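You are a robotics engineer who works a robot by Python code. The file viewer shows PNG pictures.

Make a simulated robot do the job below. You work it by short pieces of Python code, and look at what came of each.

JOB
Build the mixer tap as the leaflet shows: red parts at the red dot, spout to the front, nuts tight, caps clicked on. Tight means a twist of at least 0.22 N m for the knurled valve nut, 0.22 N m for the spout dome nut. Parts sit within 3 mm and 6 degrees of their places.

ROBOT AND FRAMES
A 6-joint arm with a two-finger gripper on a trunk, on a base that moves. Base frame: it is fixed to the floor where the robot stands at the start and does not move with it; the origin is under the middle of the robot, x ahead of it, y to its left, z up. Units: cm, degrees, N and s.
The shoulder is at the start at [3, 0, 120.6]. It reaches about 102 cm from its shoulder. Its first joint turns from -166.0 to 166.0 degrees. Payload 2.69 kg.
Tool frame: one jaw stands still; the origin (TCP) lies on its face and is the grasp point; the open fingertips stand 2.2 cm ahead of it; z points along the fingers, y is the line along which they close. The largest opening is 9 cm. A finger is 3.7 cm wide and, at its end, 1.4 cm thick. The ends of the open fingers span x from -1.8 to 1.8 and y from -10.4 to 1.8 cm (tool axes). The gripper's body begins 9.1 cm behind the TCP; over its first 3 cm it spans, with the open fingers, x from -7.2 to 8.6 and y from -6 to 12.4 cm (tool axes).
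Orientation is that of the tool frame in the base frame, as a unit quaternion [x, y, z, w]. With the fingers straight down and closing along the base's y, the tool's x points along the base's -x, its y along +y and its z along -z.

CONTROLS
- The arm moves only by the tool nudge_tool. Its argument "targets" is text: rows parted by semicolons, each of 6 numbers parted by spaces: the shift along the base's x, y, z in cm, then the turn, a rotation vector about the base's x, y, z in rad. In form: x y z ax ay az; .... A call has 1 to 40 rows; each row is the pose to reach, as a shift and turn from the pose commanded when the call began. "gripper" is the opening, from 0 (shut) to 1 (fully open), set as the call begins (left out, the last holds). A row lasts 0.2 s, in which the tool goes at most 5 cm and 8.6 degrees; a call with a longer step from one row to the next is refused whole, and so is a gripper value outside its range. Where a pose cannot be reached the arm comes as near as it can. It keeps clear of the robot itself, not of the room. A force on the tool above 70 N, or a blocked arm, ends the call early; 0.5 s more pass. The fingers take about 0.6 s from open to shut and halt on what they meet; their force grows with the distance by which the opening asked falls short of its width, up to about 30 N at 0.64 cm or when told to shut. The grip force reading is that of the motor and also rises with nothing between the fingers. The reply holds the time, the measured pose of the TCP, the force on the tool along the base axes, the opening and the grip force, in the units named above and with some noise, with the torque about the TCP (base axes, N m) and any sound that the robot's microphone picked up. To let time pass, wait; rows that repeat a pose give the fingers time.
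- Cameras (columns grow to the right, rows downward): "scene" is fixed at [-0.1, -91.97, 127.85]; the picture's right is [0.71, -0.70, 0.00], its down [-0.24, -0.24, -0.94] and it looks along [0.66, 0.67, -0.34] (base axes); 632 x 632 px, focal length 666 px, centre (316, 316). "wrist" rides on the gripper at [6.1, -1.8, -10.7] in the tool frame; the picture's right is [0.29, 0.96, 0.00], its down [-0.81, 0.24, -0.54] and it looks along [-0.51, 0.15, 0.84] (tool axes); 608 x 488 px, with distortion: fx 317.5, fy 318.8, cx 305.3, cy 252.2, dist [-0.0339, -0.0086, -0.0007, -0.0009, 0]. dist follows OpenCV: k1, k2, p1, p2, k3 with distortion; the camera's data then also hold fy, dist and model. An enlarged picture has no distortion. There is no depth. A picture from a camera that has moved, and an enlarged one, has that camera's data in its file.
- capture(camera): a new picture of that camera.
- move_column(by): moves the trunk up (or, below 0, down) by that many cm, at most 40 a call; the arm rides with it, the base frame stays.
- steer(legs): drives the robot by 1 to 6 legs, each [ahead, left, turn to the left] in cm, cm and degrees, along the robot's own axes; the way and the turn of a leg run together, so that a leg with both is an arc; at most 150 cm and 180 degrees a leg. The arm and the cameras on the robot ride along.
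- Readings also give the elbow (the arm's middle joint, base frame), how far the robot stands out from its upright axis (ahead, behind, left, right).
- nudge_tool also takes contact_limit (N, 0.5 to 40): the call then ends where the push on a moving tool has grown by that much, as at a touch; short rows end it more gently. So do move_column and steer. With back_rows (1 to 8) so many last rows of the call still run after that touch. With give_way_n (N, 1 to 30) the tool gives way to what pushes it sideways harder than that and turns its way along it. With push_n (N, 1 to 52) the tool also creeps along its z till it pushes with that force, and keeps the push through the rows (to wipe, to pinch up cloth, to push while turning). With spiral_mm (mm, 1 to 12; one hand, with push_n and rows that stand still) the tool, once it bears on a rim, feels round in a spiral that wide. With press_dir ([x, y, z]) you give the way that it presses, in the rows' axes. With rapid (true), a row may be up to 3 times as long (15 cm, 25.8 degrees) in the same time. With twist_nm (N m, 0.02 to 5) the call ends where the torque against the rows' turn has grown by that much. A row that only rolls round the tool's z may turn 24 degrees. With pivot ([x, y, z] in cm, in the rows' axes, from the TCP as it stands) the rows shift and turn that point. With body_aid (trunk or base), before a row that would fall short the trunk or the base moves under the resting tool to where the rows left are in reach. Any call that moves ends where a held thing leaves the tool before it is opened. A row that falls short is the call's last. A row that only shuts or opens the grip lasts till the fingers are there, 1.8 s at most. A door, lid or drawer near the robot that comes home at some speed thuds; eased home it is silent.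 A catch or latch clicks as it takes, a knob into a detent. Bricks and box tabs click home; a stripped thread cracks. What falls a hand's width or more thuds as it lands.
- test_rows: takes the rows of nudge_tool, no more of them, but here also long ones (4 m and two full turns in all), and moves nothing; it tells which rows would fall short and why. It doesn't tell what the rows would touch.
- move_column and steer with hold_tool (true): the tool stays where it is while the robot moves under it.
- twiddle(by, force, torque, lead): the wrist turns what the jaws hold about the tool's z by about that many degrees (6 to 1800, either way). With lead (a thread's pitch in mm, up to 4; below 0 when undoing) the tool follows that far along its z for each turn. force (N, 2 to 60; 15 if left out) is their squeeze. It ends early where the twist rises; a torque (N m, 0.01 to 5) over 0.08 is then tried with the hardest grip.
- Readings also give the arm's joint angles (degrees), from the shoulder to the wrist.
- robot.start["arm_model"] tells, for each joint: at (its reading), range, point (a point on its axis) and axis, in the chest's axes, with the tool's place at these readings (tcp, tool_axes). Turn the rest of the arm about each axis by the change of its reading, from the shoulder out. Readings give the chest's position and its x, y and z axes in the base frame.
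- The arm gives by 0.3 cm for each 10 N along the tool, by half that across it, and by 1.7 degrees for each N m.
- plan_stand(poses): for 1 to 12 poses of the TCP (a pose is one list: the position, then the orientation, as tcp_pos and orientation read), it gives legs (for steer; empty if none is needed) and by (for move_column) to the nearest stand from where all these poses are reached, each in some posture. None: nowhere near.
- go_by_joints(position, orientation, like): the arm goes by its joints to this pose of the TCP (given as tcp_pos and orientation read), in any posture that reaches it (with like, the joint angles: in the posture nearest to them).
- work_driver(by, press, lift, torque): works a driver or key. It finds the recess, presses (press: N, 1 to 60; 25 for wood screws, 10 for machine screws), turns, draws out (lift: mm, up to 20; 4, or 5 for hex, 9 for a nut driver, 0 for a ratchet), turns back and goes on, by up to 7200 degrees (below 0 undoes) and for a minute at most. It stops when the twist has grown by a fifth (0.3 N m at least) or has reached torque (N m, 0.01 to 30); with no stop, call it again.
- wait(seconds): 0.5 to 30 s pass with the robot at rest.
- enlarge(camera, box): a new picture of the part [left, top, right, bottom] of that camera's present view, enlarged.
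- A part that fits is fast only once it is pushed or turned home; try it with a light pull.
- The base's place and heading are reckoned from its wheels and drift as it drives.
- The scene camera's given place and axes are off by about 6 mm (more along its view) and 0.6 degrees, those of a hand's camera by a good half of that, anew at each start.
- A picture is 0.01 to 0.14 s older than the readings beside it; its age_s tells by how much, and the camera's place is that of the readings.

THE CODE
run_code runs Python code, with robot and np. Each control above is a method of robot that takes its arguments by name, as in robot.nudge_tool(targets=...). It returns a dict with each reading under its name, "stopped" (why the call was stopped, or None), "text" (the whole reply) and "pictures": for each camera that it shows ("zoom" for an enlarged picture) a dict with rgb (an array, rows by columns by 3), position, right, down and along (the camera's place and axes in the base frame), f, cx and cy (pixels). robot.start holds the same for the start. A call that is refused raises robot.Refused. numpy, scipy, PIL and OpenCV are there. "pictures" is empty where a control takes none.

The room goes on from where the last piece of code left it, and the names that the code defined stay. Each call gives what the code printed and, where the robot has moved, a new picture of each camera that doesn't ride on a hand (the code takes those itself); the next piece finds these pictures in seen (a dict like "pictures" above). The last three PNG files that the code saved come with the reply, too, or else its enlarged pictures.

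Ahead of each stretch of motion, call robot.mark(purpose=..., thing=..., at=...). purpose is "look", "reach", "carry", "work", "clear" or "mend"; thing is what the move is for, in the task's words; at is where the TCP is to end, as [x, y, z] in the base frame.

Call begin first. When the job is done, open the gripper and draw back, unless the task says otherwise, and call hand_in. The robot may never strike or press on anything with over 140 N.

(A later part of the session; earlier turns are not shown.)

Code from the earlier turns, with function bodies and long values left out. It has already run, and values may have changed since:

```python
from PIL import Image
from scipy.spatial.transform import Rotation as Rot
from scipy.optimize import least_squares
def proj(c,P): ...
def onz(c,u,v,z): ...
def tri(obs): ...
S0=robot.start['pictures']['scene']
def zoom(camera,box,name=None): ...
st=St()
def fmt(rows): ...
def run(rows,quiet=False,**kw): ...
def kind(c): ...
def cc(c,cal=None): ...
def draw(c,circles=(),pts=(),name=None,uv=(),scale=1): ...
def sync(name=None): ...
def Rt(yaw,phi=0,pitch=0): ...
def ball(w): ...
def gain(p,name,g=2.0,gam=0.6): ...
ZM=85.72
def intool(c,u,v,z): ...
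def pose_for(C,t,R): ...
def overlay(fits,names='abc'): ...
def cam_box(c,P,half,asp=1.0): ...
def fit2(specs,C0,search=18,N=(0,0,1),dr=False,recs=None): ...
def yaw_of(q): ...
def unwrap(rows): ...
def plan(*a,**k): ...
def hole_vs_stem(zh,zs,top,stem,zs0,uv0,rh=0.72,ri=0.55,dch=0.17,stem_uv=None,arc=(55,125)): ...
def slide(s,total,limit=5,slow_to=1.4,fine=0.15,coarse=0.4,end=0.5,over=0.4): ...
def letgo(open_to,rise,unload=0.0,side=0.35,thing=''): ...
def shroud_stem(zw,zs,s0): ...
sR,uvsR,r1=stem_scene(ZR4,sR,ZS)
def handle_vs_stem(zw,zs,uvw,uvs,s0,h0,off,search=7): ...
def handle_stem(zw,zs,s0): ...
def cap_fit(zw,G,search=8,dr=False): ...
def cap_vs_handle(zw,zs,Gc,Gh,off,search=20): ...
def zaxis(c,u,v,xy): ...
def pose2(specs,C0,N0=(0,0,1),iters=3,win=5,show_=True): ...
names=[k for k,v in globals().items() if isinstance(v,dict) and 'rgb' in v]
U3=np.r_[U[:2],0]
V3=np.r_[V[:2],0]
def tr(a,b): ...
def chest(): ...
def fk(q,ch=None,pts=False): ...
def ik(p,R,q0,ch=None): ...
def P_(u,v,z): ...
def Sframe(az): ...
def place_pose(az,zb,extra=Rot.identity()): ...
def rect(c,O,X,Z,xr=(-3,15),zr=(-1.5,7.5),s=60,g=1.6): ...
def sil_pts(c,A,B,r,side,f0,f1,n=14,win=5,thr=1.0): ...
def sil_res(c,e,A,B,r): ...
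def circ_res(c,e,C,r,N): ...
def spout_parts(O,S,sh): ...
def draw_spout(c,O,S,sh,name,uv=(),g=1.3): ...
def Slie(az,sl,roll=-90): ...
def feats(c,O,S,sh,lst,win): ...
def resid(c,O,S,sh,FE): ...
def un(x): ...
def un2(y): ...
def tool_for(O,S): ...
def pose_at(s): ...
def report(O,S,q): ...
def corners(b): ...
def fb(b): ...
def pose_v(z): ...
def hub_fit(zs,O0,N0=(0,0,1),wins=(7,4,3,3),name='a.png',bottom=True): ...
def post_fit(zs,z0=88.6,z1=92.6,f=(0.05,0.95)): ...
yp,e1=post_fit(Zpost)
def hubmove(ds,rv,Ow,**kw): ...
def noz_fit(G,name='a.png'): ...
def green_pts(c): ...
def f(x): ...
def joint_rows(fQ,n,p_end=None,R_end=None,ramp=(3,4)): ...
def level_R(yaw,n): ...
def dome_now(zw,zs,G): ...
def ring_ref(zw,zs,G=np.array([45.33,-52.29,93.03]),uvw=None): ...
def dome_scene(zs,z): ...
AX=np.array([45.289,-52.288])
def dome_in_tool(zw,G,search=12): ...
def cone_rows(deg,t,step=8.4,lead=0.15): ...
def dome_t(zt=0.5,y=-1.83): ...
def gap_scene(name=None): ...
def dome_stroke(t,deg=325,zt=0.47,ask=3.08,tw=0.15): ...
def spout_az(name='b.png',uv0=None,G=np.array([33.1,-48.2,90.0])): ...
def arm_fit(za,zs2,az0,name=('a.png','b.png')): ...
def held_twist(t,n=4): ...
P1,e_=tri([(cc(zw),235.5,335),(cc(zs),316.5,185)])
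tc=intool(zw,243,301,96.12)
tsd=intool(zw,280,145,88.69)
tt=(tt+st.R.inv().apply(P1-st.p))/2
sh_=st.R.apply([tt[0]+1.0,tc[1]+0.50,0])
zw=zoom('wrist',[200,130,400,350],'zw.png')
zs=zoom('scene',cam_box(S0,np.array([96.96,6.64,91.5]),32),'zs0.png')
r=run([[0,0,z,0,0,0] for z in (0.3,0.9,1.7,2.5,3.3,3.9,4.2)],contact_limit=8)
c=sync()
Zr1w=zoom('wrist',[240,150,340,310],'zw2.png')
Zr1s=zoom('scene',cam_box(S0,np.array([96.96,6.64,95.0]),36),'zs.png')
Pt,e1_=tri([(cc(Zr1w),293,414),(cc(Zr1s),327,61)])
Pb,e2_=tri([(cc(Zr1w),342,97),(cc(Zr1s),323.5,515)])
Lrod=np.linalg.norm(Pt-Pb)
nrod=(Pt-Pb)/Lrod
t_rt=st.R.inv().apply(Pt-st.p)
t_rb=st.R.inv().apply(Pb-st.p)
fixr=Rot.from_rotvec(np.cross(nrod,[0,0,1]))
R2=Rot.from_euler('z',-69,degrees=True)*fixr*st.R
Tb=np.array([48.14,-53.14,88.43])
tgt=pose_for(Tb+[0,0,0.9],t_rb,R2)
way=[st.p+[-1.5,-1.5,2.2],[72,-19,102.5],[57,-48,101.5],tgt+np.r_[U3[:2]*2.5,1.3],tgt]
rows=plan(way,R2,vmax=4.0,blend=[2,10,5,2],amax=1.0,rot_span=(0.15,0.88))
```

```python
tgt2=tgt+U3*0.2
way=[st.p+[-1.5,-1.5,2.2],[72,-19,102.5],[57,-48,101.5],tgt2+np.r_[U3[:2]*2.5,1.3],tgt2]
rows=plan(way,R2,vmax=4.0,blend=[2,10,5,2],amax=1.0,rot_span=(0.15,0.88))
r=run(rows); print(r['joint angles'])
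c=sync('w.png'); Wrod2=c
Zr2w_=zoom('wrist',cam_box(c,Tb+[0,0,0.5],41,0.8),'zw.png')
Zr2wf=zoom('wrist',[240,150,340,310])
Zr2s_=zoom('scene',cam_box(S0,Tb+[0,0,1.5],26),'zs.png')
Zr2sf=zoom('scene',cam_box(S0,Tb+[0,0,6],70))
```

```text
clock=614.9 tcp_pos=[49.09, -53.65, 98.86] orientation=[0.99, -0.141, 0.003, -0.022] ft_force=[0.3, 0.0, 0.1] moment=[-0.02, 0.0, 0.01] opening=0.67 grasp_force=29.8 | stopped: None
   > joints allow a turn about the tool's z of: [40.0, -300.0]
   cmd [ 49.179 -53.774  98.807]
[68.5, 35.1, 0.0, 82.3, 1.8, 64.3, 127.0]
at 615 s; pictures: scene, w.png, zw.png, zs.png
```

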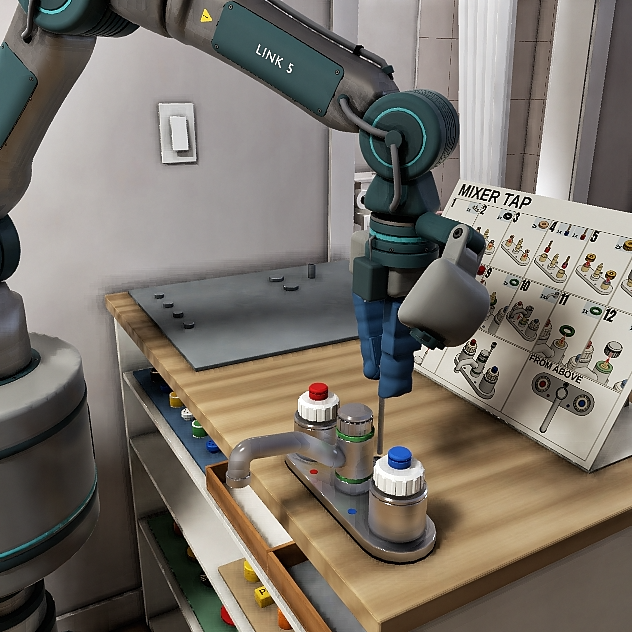

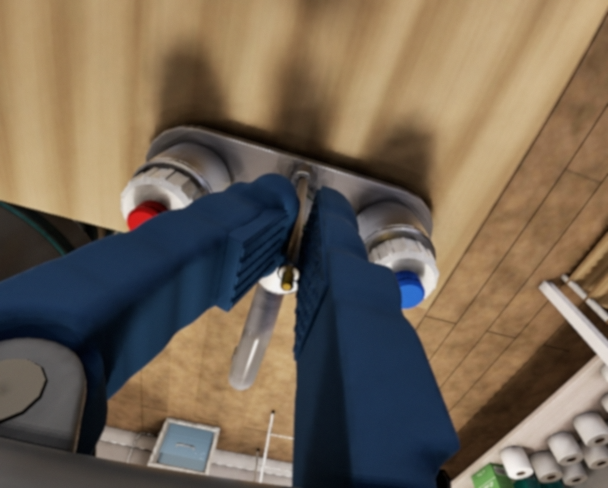

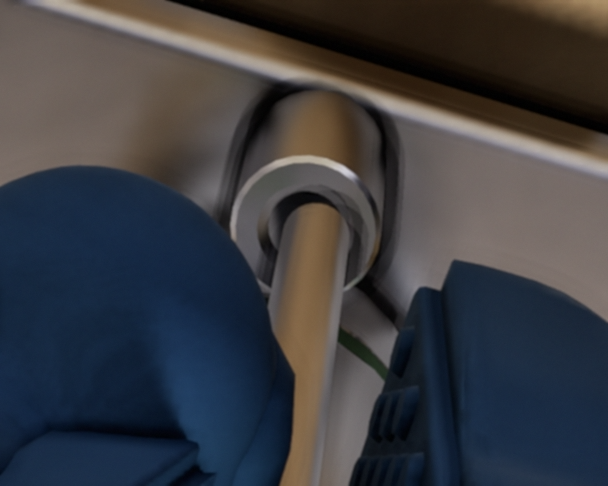

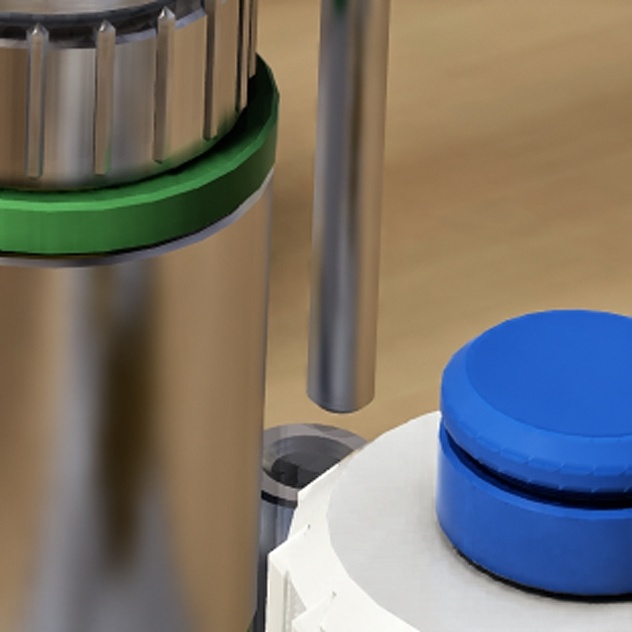

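```python
def rod_vs_tube(zw,zs,uvw_t,uvs_t,uvw_r,uvs_r,zr):
    recs=[]
    T=fit2([(zw,-0.03,0.69,[(150,50)]),(zw,0,0.455,[(170,330)]),(zs,-0.02,0.67,[(240,310)]),(zs,0,0.455,[(140,310)])],np.array([onz(cc(zw),*uvw_t,88.43),onz(cc(zs),*uvs_t,88.43)]),recs=recs,search=5)
    B=fit2([(zw,0.04,0.295,[(195,15)]),(zs,0.04,0.295,[(5,175)])],np.array([onz(cc(zw),*uvw_r,zr),onz(cc(zs),*uvs_r,zr)]),recs=recs,search=5)
    overlay(recs); print('mouth - rod end',T-B); return T,B
T,B=rod_vs_tube(Zr2w_,Zr2s_,(306,227),(312,463),(316,236),(341,397),89.3)
# lean of the rod in the scene
y=np.array([1e-3,1e-3]); A_=B+[0,0,0.3]; B_=B+[0,0,6.3]
for win in (8,3):
    E=np.vstack([sil_pts(Zr2sf,A_+y[0]*e1,B_+y[1]*e1,0.3,s_,0,1,n=30,win=win) for s_ in (1,-1)])
    y=least_squares(lambda y: sil_res(Zr2sf,E,A_+y[0]*e1,B_+y[1]*e1,0.3),y,loss='soft_l1',f_scale=0.5).x
print('scene lean',np.degrees((y[1]-y[0])/6),y)
Top=onz(cc(Zr2wf),293,414,B[2]+Lrod); print('top by wrist',Top-B)
Image.fromarray(np.hstack([np.asarray(Zr1w['rgb'])[:,200:450],np.asarray(Zr2wf['rgb'])[:,200:450]]).astype(np.uint8)).save('c.png')
```

```text
fit2 [ 48.118 -53.155  88.462] miss 0.032 [([306.5, 229.9], 0.77, 0.0), ([312.3, 463.0], 0.72, 0.0)]
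fit2 [ 48.31  -53.28   89.096] miss 0.044 [([316.3, 233.6], 0.22, 0.0), ([340.3, 398.1], 1.02, 0.0)]
mouth - rod end [-0.192  0.125 -0.634]
scene lean -0.07322296934917834 [0.021 0.013]
top by wrist [-0.048  0.124 11.159]
at 615 s; pictures: a.png, b.png, c.png
```

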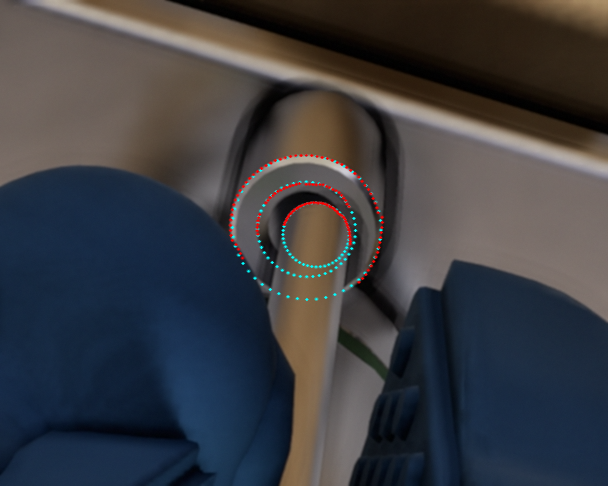

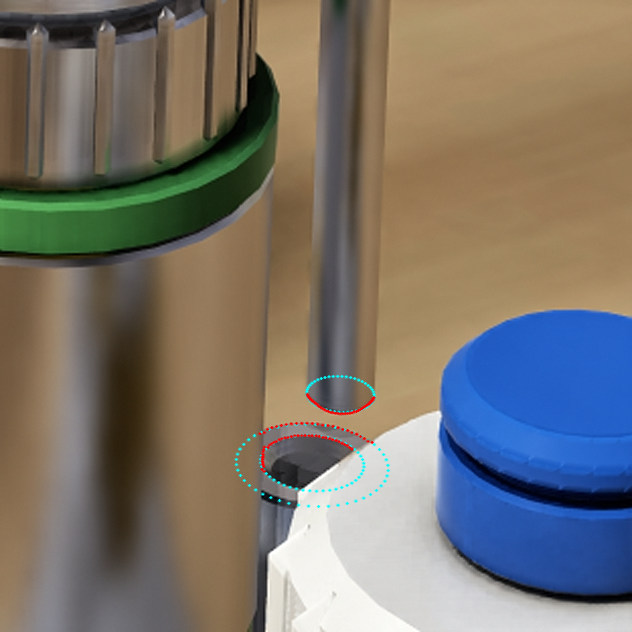

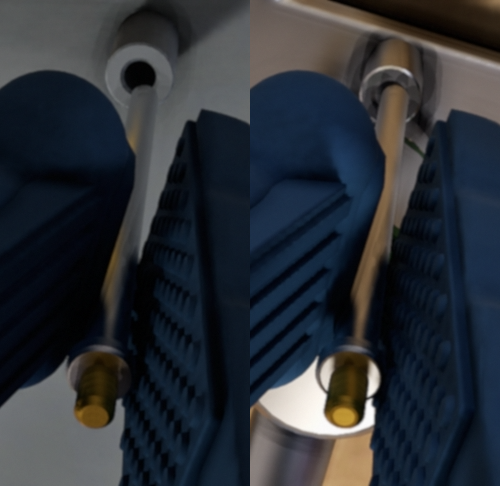

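```python
lat=(T-B)[:2]*0.92
zs_=np.r_[0.1,0.22,0.35,0.48,np.arange(0.58,1.15,0.1),1.35,1.6,1.9,2.2,2.45,np.arange(2.6,3.9,0.13)]
z0=st.last['tcp_pos'][2]
r=run([np.r_[lat*min(1,(i+1)/3),-z,0,0,0] for i,z in enumerate(zs_)],contact_limit=3); print('down',z0-r['tcp_pos'][2],'past the mouth',z0-r['tcp_pos'][2]-0.63)
c=sync('w.png')
zw=zoom('wrist',cam_box(c,Tb+[0,0,0.5],41,0.8),'zw.png')
zs=zoom('scene',cam_box(S0,Tb+[0,0,3.5],42),'zs.png')
```

```text
clock=619.8 tcp_pos=[48.87, -53.66, 95.69] orientation=[0.99, -0.141, 0.003, -0.021] ft_force=[0.0, 0.7, 1.3] moment=[0.05, 0.06, -0.03] opening=0.67 grasp_force=29.2 | stopped: stopped in row 22: the force on the tool changed by as much as was asked; the commanded pose now lies on the row's line, as far along as the tool got
   > joints allow a turn about the tool's z of: [40.0, -300.0]
   > stopped in row 22: the force on the tool changed by as much as was asked; the commanded pose now lies on the row's line, as far along as the tool got
   cmd [ 48.87 -53.66  95.69]
down 3.1700000000000017 past the mouth 2.540000000000002
at 620 s; pictures: scene, w.png, zw.png, zs.png
```

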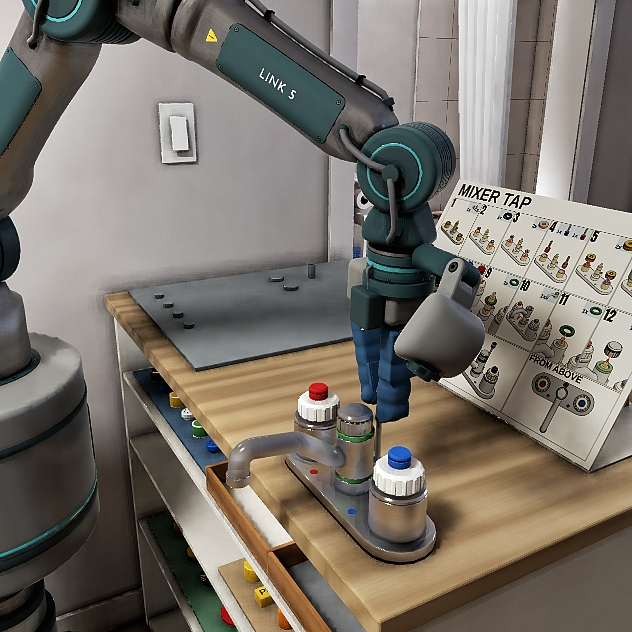

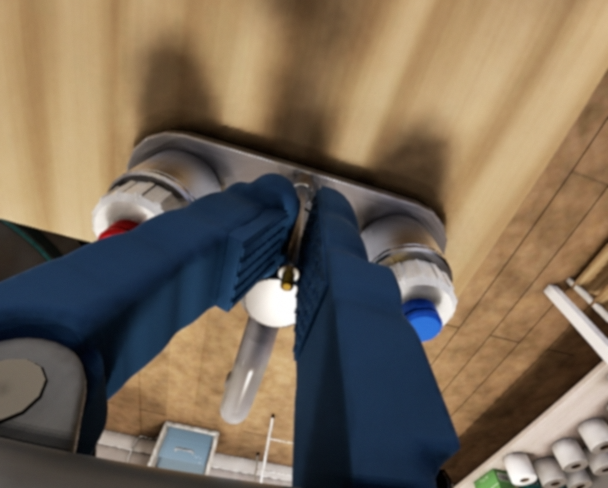

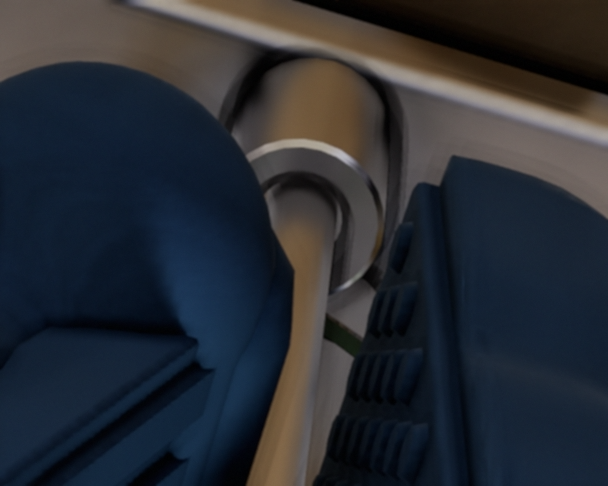

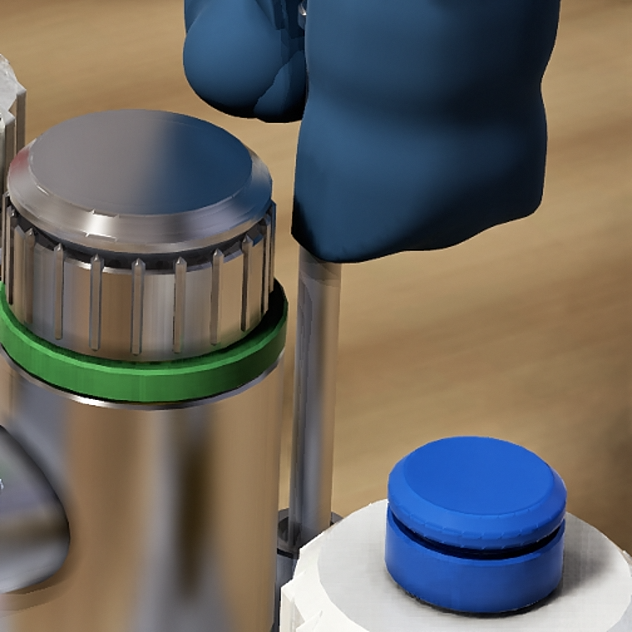

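```python
robot.mark(purpose='work',thing='pop-up rod',at=[float(v) for v in st.p])
zsA=zs; z0=st.last['tcp_pos'][2]
r=run([[0,0,-z,0,0,0] for z in (0.08,0.16,0.24,0.32,0.4)],contact_limit=7); print('down',z0-r['tcp_pos'][2])
c=sync()
zs=zoom('scene',cam_box(S0,Tb+[0,0,3.5],42),'zs.png')
zw=zoom('wrist',[240,150,340,310]); Image.fromarray(np.hstack([np.asarray(Zr2wf['rgb'])[:,200:450],np.asarray(zw['rgb'])[:,200:450]]).astype(np.uint8)).save('c.png')
cands=[k_ for k_ in names if kind(globals()[k_])=='scene'] if False else None
Pleaf=onz(cc(S0),415,345,88.5); best=[]
for k_ in names:
    c_=globals()[k_]
    try:
        uv_=proj(cc(c_),Pleaf); h,w=np.asarray(c_['rgb']).shape[:2]
        if 60<uv_[0]<w-60 and 60<uv_[1]<h-60 and (Pleaf-c_['position'])@c_['along']>0: best.append((round(c_['f']/np.linalg.norm(Pleaf-c_['position']),1),k_))
    except Exception: pass
print(sorted(best)[::-1][:6])
```

```text
clock=621.6 tcp_pos=[48.86, -53.62, 95.7] orientation=[0.99, -0.14, 0.005, -0.021] ft_force=[0.8, -0.7, 1.9] moment=[-0.07, -0.08, 0.0] opening=0.67 grasp_force=29.9 | stopped: stopped in row 5: the force on the tool changed by as much as was asked; the commanded pose now lies on the row's line, as far along as the tool got
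   > joints allow a turn about the tool's z of: [40.0, -300.0]
   > stopped in row 5: the force on the tool changed by as much as was asked; the commanded pose now lies on the row's line, as far along as the tool got
   cmd [ 48.86 -53.62  95.7 ]
down -0.010000000000005116
[(np.float64(8.1), 'W49'), (np.float64(7.9), 'W52'), (np.float64(7.9), 'W1'), (np.float64(7.7), 'W85'), (np.float64(7.7), 'W83'), (np.float64(7.7), 'W55')]
at 622 s; pictures: scene, zs.png, c.png
```

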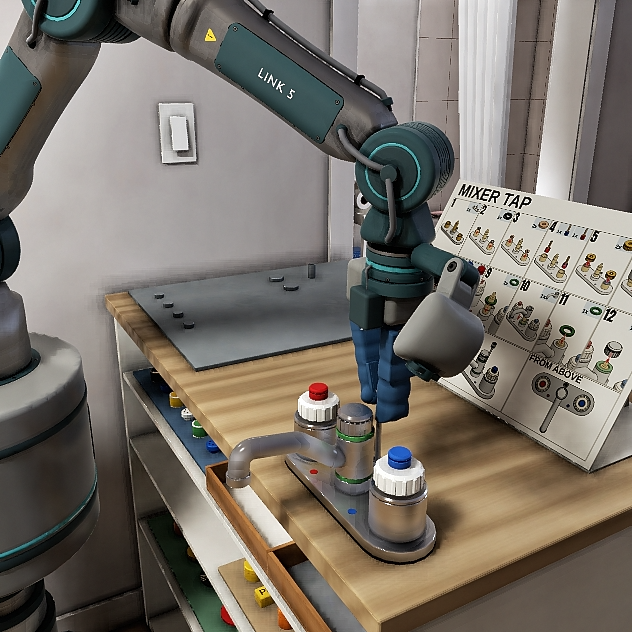

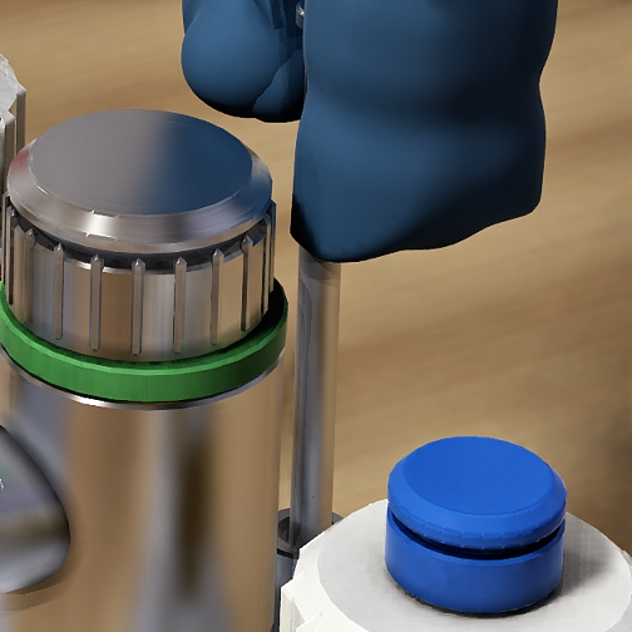

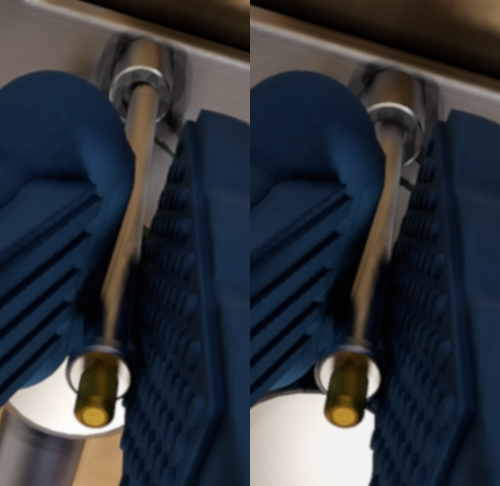

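```python
e_y=st.R.apply([0,1,0]); e_y[2]=0
ds=[[0,0,0],[0,0,0.05],e_y*0.6+[0,0,0.15],e_y*0.9+[0,0,0.9],e_y*0.9+[0,0,2.6],e_y*0.9+[0,0,4.4],e_y*0.9+[0,0,5.5]]
robot.mark(purpose='clear',thing='pop-up rod',at=[float(v) for v in st.p+ds[-1]])
r=run([np.r_[d_,0,0,0] for d_ in ds],gripper=2.8/9)
c=sync('w.png'); Wrod3=c
Zrod3w=zoom('wrist',[215,130,365,290],'zw.png')
Zrod3s=zoom('scene',cam_box(S0,Tb+[0,0,5],66),'zs.png')
```

```text
clock=623.8 tcp_pos=[48.7, -54.44, 101.38] orientation=[0.99, -0.14, 0.005, -0.021] ft_force=[-0.9, 0.0, 0.5] moment=[0.02, 0.01, 0.02] opening=2.81 grasp_force=0.0 | stopped: None
   > joints allow a turn about the tool's z of: [40.0, -290.0]
   cmd [ 48.718 -54.476 101.377]
at 624 s; pictures: scene, w.png, zw.png, zs.png
```

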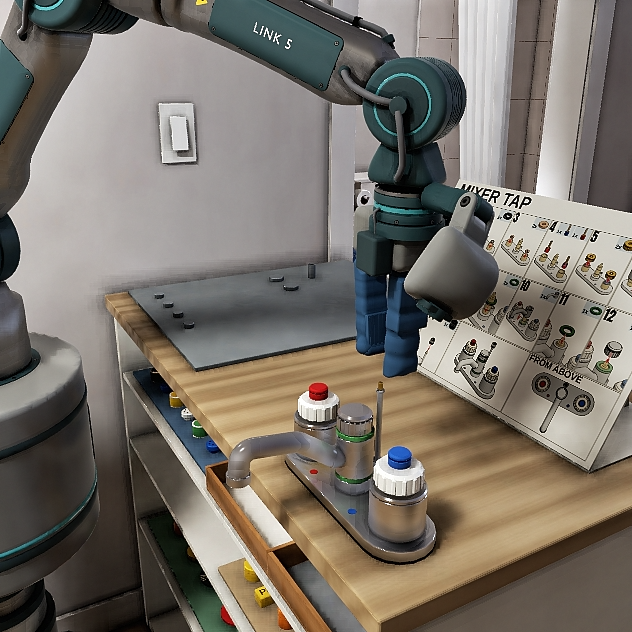

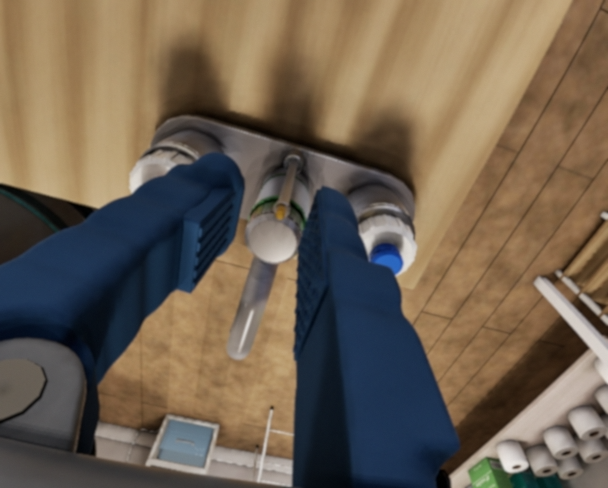

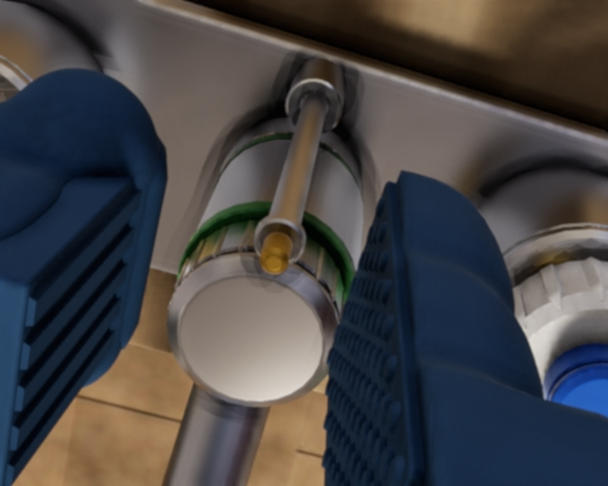

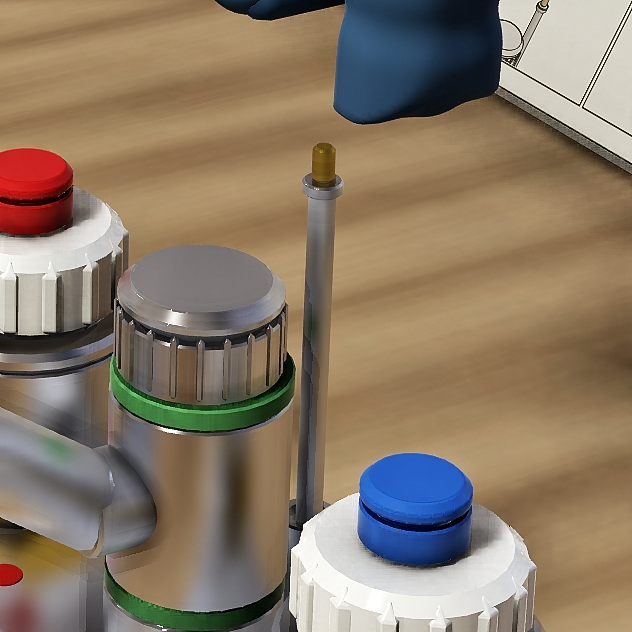

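```python
Zrt_s=zoom('scene',cam_box(S0,Tb+[0,0,8.3],26))
Rtip,e_=tri([(cc(Zrod3w),274.5,263),(cc(Zrod3s),324,147)]); print(Rtip,e_,Rtip-T)
Kn=np.array([100.66,-5.35,87.9])
R1=Rt(-139,1.0)
tgt=pose_for(Kn+[0,0,3.2],[0,-1.4,0.1],R1); print(tgt)
way=[[55,-46,102],[72,-16,101],tgt+[-3.5,-0.8,4.5],tgt]
rows=plan(way,R1,vmax=4.6,blend=[4,10,3.5],amax=1.4,rot_span=(0.05,0.7)); print(len(rows),robot.test_rows(targets=fmt(rows))['text'][:300])
for q_ in rows:
    p=st.p+q_[:3]; R=Rot.from_rotvec(q_[3:])*st.R; k_=p+R.apply([-7.2,12.4,-9.1])
    if k_@U3>84 and k_@V3<0: print(round(k_@U3,1),round(k_@V3,1),round(k_[2],1))
    assert not (k_@U3>89 and k_@V3<-3.5), k_
robot.mark(purpose='reach',thing='black knob',at=[float(v) for v in pose_for(Kn,[0,-1.0,0.1],R1)])
r=run(rows); print(r['joint angles'])
c=sync('w.png')
zw=zoom('wrist',cam_box(c,Kn-[0,0,0.5],45,0.8)); gain(zw,'zw.png',2.0)
zs=zoom('scene',cam_box(S0,Kn+[0,0,0.3],18)); gain(zs,'zs.png',2.0)
```

```text
[ 48.162 -53.171  97.52 ] [0.005337645358935521, 0.005337645358917409] [ 0.044 -0.016  9.058]
[101.577  -6.405  91.224]
21 every row is in reach
87.9 -4.5 108.4
91.5 -2.2 107.6
clock=629.1 tcp_pos=[101.44, -6.1, 91.2] orientation=[0.936, 0.352, 0.002, 0.008] ft_force=[0.6, 0.0, -0.9] moment=[0.0, -0.01, -0.01] opening=2.81 grasp_force=0.0 | stopped: None
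   > joints allow a turn about the tool's z of: [40.0, -300.0]
   cmd [101.577  -6.405  91.224]
[6.7, 62.8, 0.0, 41.1, -0.8, 75.1, 132.4]
at 629 s; pictures: scene, w.png, zw.png, zs.png
```

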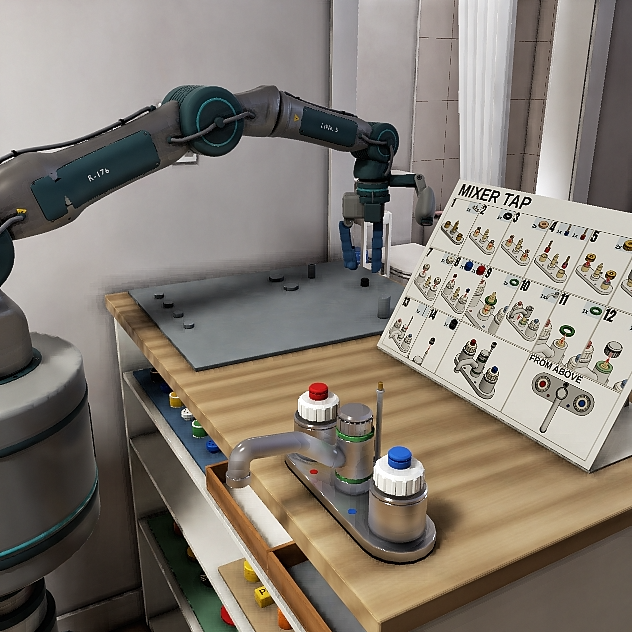

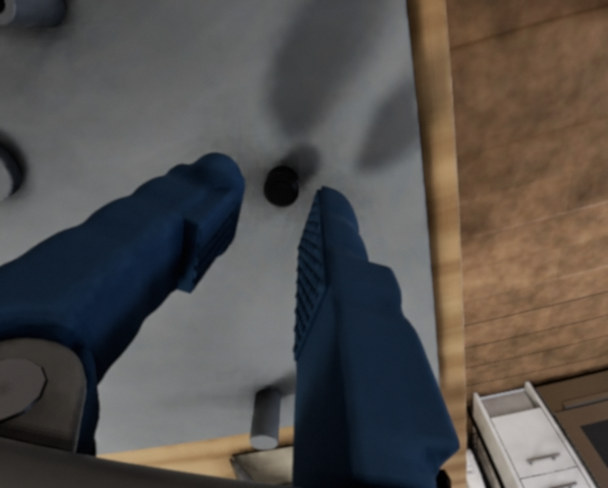

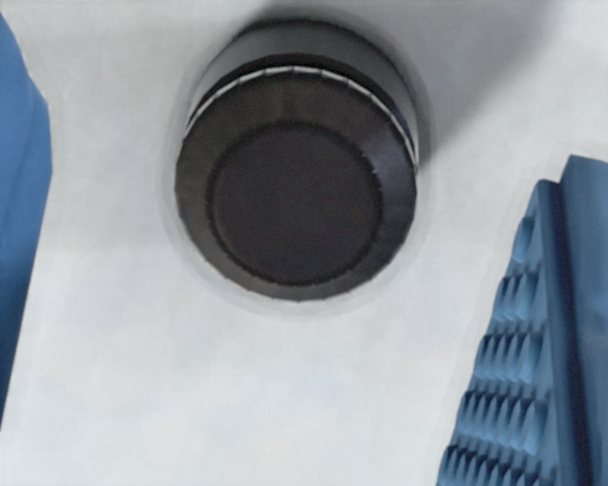

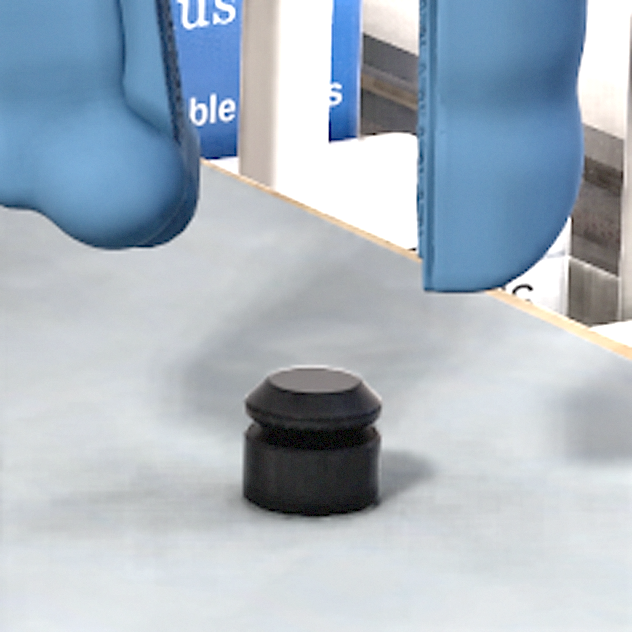

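```python
recs=[]
Gw=onz(cc(zw),295,203,87.15); Gs=onz(cc(zs),314,380,87.15)
Kt=fit2([(zw,-0.36,0.81,[(340,200)]),(zw,0,0.55,None),(zs,0,0.55,[(180,360)]),(zs,-1.4,0.81,[(20,160)])],np.array([Gw,Gs]),recs=recs,search=8); overlay(recs)
Kw=onz(cc(zw),*proj(cc(zw),recs[0][1]),ZM+1.43); print(Kt,Kw)
R1=Rt(-139,9)
Km=Kw-[0,0,0.36]      # the rim
tgt=pose_for(Km,[0,-0.99,1.3],R1); print([(tgt+R1.apply(v_))[2]-ZM for v_ in ([0,0,2.2],ball(2.05),ball(1.5))])
```

```text
fit2 [100.816  -5.198  87.266] miss 0.07 [([306.7, 208.1], 1.05, 0.0), ([315.2, 380.1], 0.84, 0.0)]
[100.816  -5.198  87.266] [100.762  -5.208  87.15 ]
[np.float64(0.33595061385420877), np.float64(1.0591495360809233), np.float64(1.28567189065933)]
at 629 s; pictures: a.png, b.png
```

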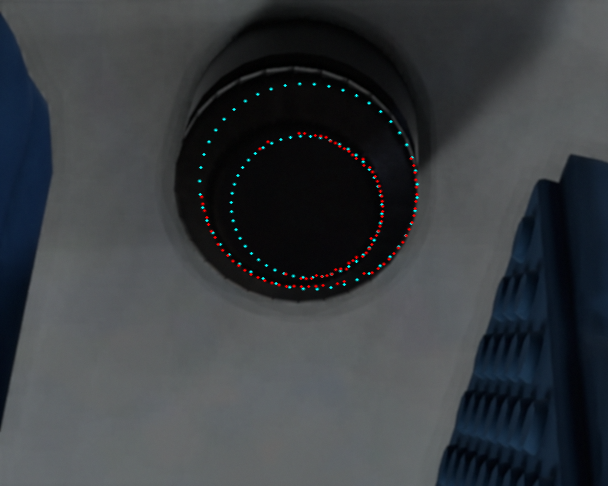

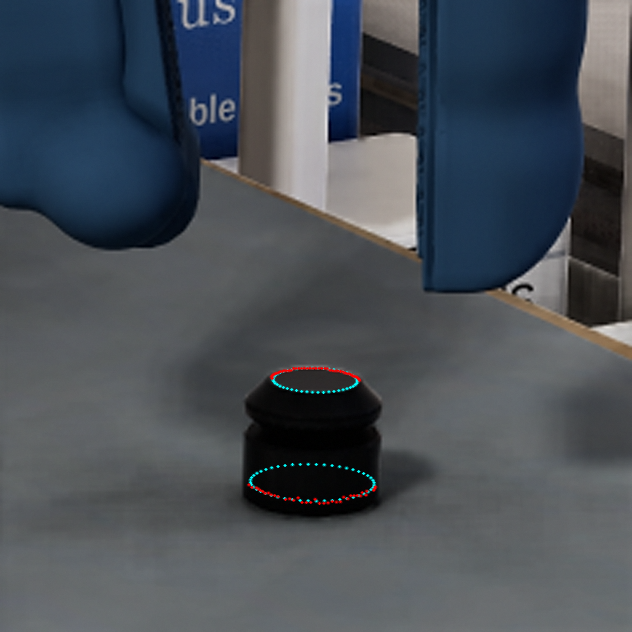

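```python
recs=[]
Gw=onz(cc(zw),295,203,87.32); Gs=onz(cc(zs),314,380,87.32)
Kt=fit2([(zw,-0.42,0.895,[(340,200)]),(zw,0,0.62,None),(zs,0,0.62,[(180,360)]),(zs,-1.57,0.89,[(20,160)])],np.array([Gw,Gs]),recs=recs,search=5); overlay(recs)
Kw=onz(cc(zw),*proj(cc(zw),recs[0][1]),ZM+1.6); print(Kt,Kw)
R1=Rt(-139,6.5)
Km=Kw-[0,0,0.42]
tgt=pose_for(Km,[0,-1.12,1.12],R1); print([round((tgt+R1.apply(v_))[2]-ZM,2) for v_ in ([0,0,2.2],ball(2.35),ball(1.7))])
d=tgt-st.p; rv=(R1*st.R.inv()).as_rotvec(); print(d)
assert np.linalg.norm(Kt[:2]-Kw[:2])<0.2
fz=[0.08,0.2,0.35,0.5,0.65,0.78,0.88,0.94,0.98,1.01,1.04]; fl=[0.2,0.5,0.8,1,1,1,1,1,1,1,1]
r=run([np.r_[d[:2]*b,d[2]*a,rv*b] for a,b in zip(fz,fl)],contact_limit=4,gripper=2.35/9)
c=sync()
zw=zoom('wrist',[225,160,345,256]); gain(zw,'zw.png',2.0)
zs=zoom('scene',cam_box(S0,Kn-[0,0,0.8],18)); gain(zs,'zs.png',2.0)
```

```text
fit2 [100.753  -5.195  87.258] miss 0.156 [([293.6, 210.2], 1.2, 0.0), ([315.1, 381.5], 0.96, 0.0)]
[100.753  -5.195  87.258] [100.719  -5.116  87.32 ]
[np.float64(0.23), np.float64(0.99), np.float64(1.21)]
[-0.094  0.294 -3.092]
clock=631.5 tcp_pos=[101.31, -5.87, 88.03] orientation=[0.935, 0.351, 0.02, 0.051] ft_force=[0.1, -1.5, 2.6] moment=[-0.07, 0.01, -0.01] opening=2.3 grasp_force=0.0 | stopped: None
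   > joints allow a turn about the tool's z of: [30.0, -300.0]
   cmd [101.366  -5.86   88.016]
at 632 s; pictures: scene, b.png, zw.png, zs.png
```

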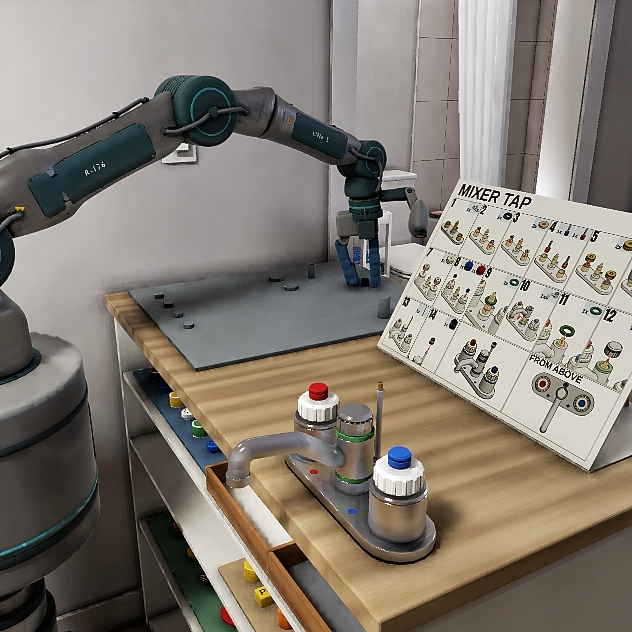

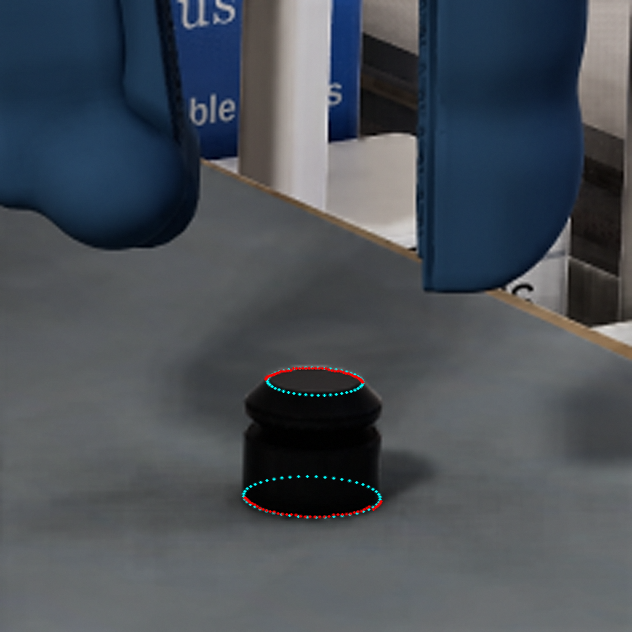

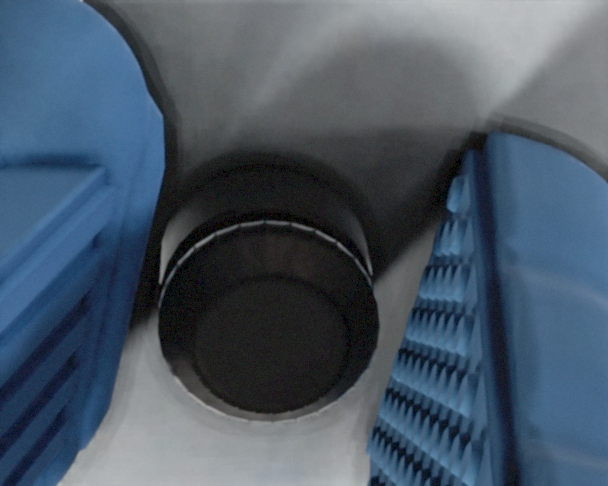

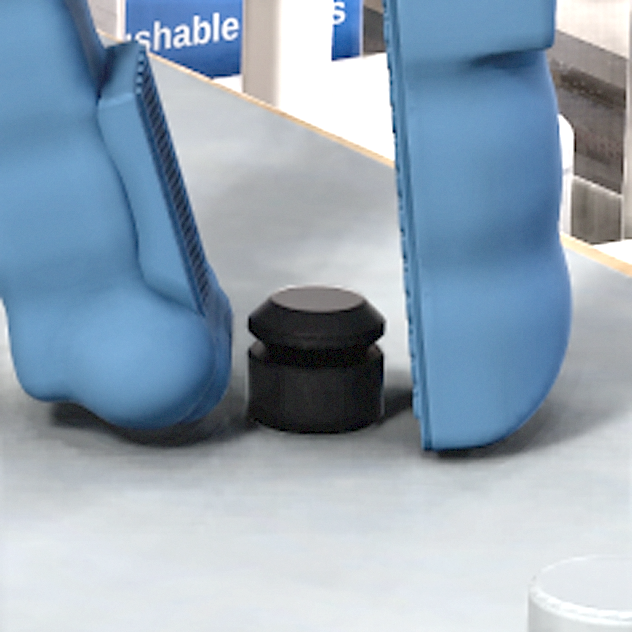

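```python
e_y=st.R.apply([0,1,0]); e_y[2]=0; e_y/=np.linalg.norm(e_y)
r=run([np.r_[-e_y*0.2+[0,0,0.02],0,0,0]],quiet=True)
r=run([[0,0,-0.04,0,0,0]]*3,gripper=1.25/9)
c=sync()
zw=zoom('wrist',[225,160,345,256]); gain(zw,'zw.png',2.0); Zk_w=zw
zs=zoom('scene',cam_box(S0,Kn-[0,0,0.8],18)); gain(zs,'zs.png',2.0)
```

```text
clock=633.1 tcp_pos=[101.25, -5.69, 88.0] orientation=[0.935, 0.352, 0.019, 0.051] ft_force=[-0.3, 0.4, 2.5] moment=[-0.04, -0.01, 0.02] opening=1.64 grasp_force=17.3 | stopped: None
   > mean force: [0.06, -0.2, 2.89]
   > joints allow a turn about the tool's z of: [30.0, -300.0]
   cmd [101.319  -5.769  87.949]
at 633 s; pictures: scene, zw.png, zs.png
```

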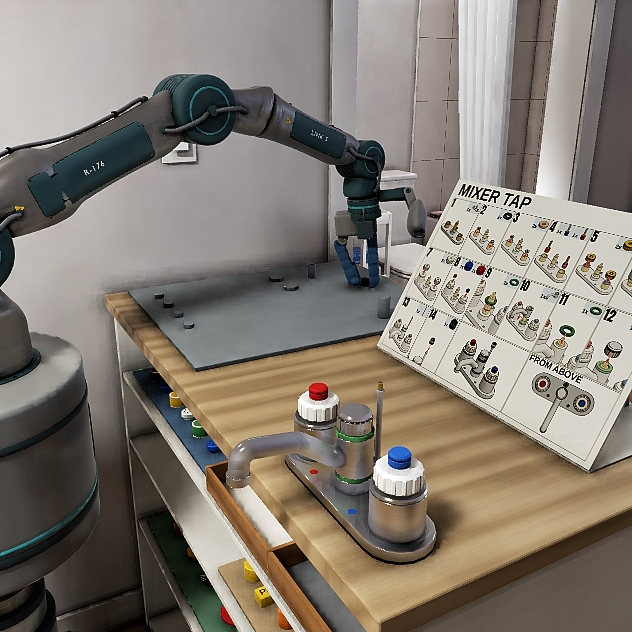

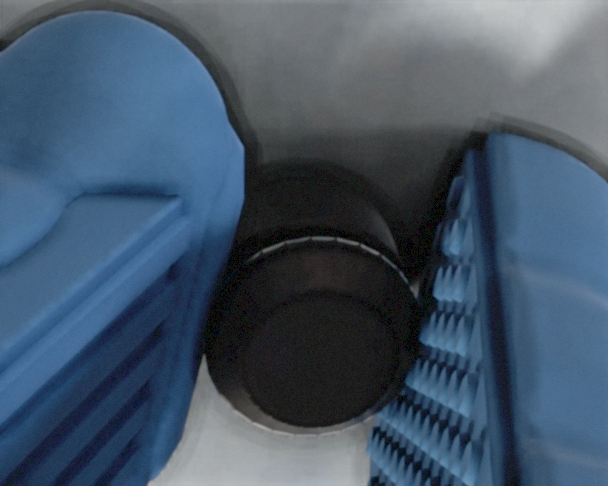

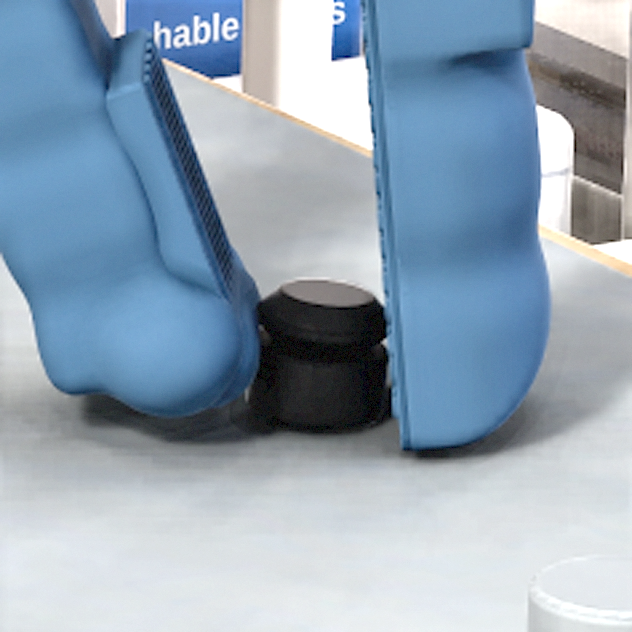

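```python
print(st.p, st.R.as_quat(), {k:v for k,v in st.last.items() if k not in('pictures','text')})
w=robot.capture(camera='wrist')['pictures']['wrist']
Image.fromarray(np.asarray(w['rgb']).astype(np.uint8)).save('w.png')
zw=zoom('wrist',[225,160,345,256]); gain(zw,'a.png',2.0)
Kc=st.p+st.R.apply([0,-0.9,0.7])
zs=zoom('scene',cam_box(S0,Kc-[0,0,0.5],18)); gain(zs,'b.png',2.0)
print(Kc)
```

```text
[101.167  -5.812  87.966] [0.935 0.351 0.019 0.05 ] {'stopped': None, 'clock': 633.1, 'tcp_pos': [101.25, -5.69, 88.0], 'orientation': [0.935, 0.352, 0.019, 0.051], 'ft_force': [-0.3, 0.4, 2.5], 'mean force': [0.06, -0.2, 2.89], 'moment': [-0.04, -0.01, 0.02], 'opening': 1.64, 'grasp_force': 17.3, 'joint angles': [5.3, 60.3, 0.0, 51.6, -4.8, 63.5, 135.5], 'elbow': [63.1, -0.49, 122.59], "joints allow a turn about the tool's z of": [30.0, -300.0], 'trunk travel left (down, up)': [-12.5, 41.5], 'robot x, y, heading': [22.81, 2.97, 0.1], 'stands out': [87.2, 27.0, 27.0, 27.0], 'chest position': [23.37, 2.98, 105.66], 'chest axes': [[1.0, 0.0012, -0.004], [-0.0012, 1.0, 0.0004], [0.004, -0.0003, 1.0]]}
[100.628  -5.195  87.173]
at 633 s; pictures: w.png, a.png, b.png
```

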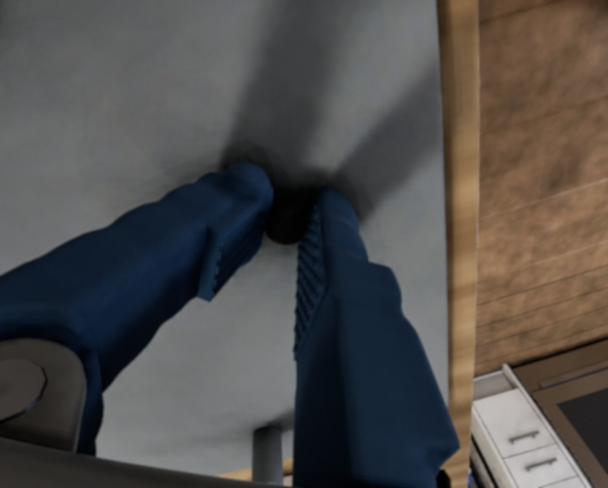

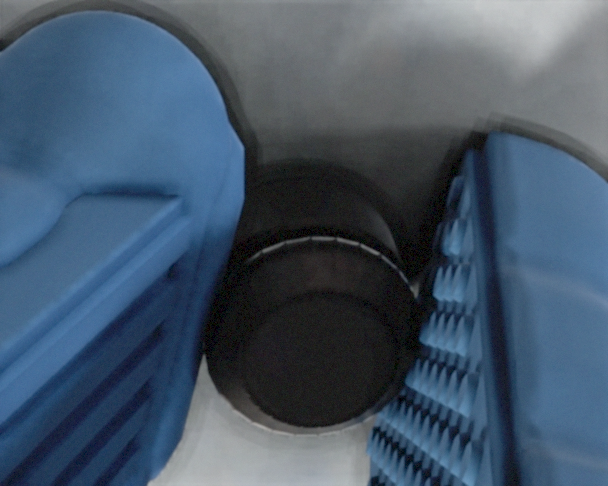

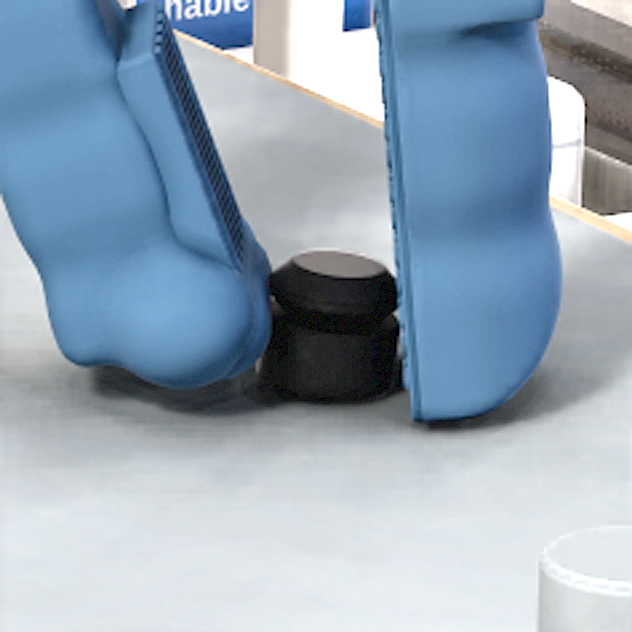

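```python
uvw=(320,360); uvs=(333,264)
P,e=tri([(cc(zw),*uvw),(cc(zs),*uvs)]); print(P,e, st.R.inv().apply(P-st.p))
def kn(c,P,N,name,g=2.0):
    N=np.array(N,float); N/=np.linalg.norm(N)
    d=dict(c); d['rgb']=(np.clip(np.asarray(c['rgb']).astype(float)/255*g,0,1)**0.6*255).astype(np.uint8)
    draw(d,[(P,0.62,N),(P-N*0.42,0.895,N),(P-N*1.6,0.89,N)],name=name)
Ps=onz(cc(zs),*uvs,87.3); print(Ps)
kn(zs,Ps,(0,0,1),'a.png'); 
Pw=onz(cc(zw),*uvw,87.3); print(Pw)
kn(zw,Pw,(0,0,1),'b.png')
```

```text
[100.77   -5.259  87.357] [0.06211517492646643, 0.06211517492645229] [ 0.065 -0.739  0.533]
[100.983  -5.156  87.3  ]
[100.715  -5.239  87.3  ]
(way, R1=None, vmax=4.0, blend=3.0, amax=1.6, rmax=7.5, nmin=2, rot_span=(0, 1), dyaw=None, p0=None, Rs=None)
at 633 s; pictures: a.png, b.png
```

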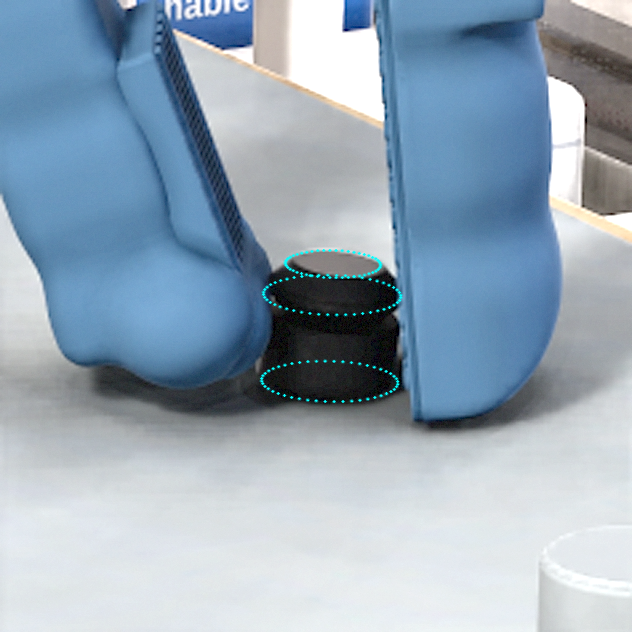

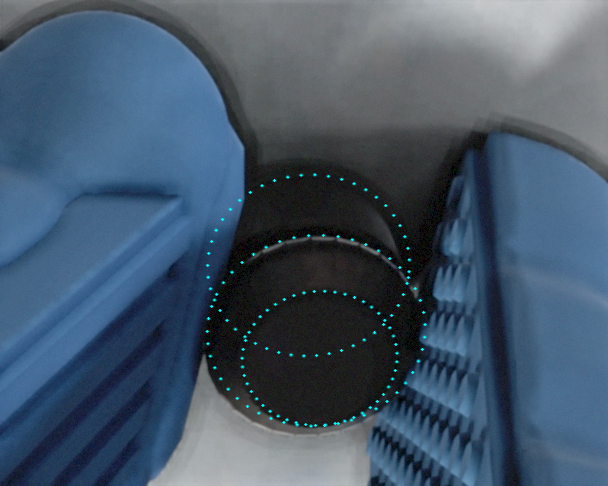

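```python
Rtip=np.array([48.16,-53.17,97.52])
t_top=np.array([0.03,-0.8,0.58]); nK=st.R.inv().apply([0,0,1]); t_bot=t_top-1.6*nK
Rk=Rt(-139,6.5)
tgt=pose_for(Rtip+[0,0,1.0],t_bot,Rk); print(tgt,t_bot,nK)
way=[st.p+[-0.3,-0.1,6.5],[85,-12,101.5],[72,-16,102.5],tgt+[1.2,1.9,1.6],tgt]
rows=plan(way,Rk,vmax=4.0,blend=[3.5,6,8,2.0],amax=1.3)
print(len(rows)); print(robot.test_rows(targets=fmt(rows))['text'])
robot.mark(purpose='carry',thing='black knob',at=[float(x) for x in tgt])
r=run(rows)
c=sync('w.png')
Kc=st.p+st.R.apply(t_top)
zw=zoom('wrist',[225,140,345,256]); gain(zw,'a.png',2.0)
zs=zoom('scene',cam_box(S0,Rtip+[0,0,1.0],36)); gain(zs,'b.png',1.4)
```

```text
[ 48.611 -53.733 100.787] [ 0.029 -0.973  2.171] [ 0.001  0.108 -0.994]
24
every row is in reach
clock=638.4 tcp_pos=[48.69, -53.66, 100.47] orientation=[0.936, 0.348, 0.018, 0.052] ft_force=[-0.1, -0.5, 0.5] moment=[-0.01, 0.01, 0.01] opening=1.64 grasp_force=17.7 | stopped: None
   > joints allow a turn about the tool's z of: [100.0, -240.0]
   cmd [ 48.611 -53.733 100.787]
at 638 s; pictures: scene, w.png, a.png, b.png
```

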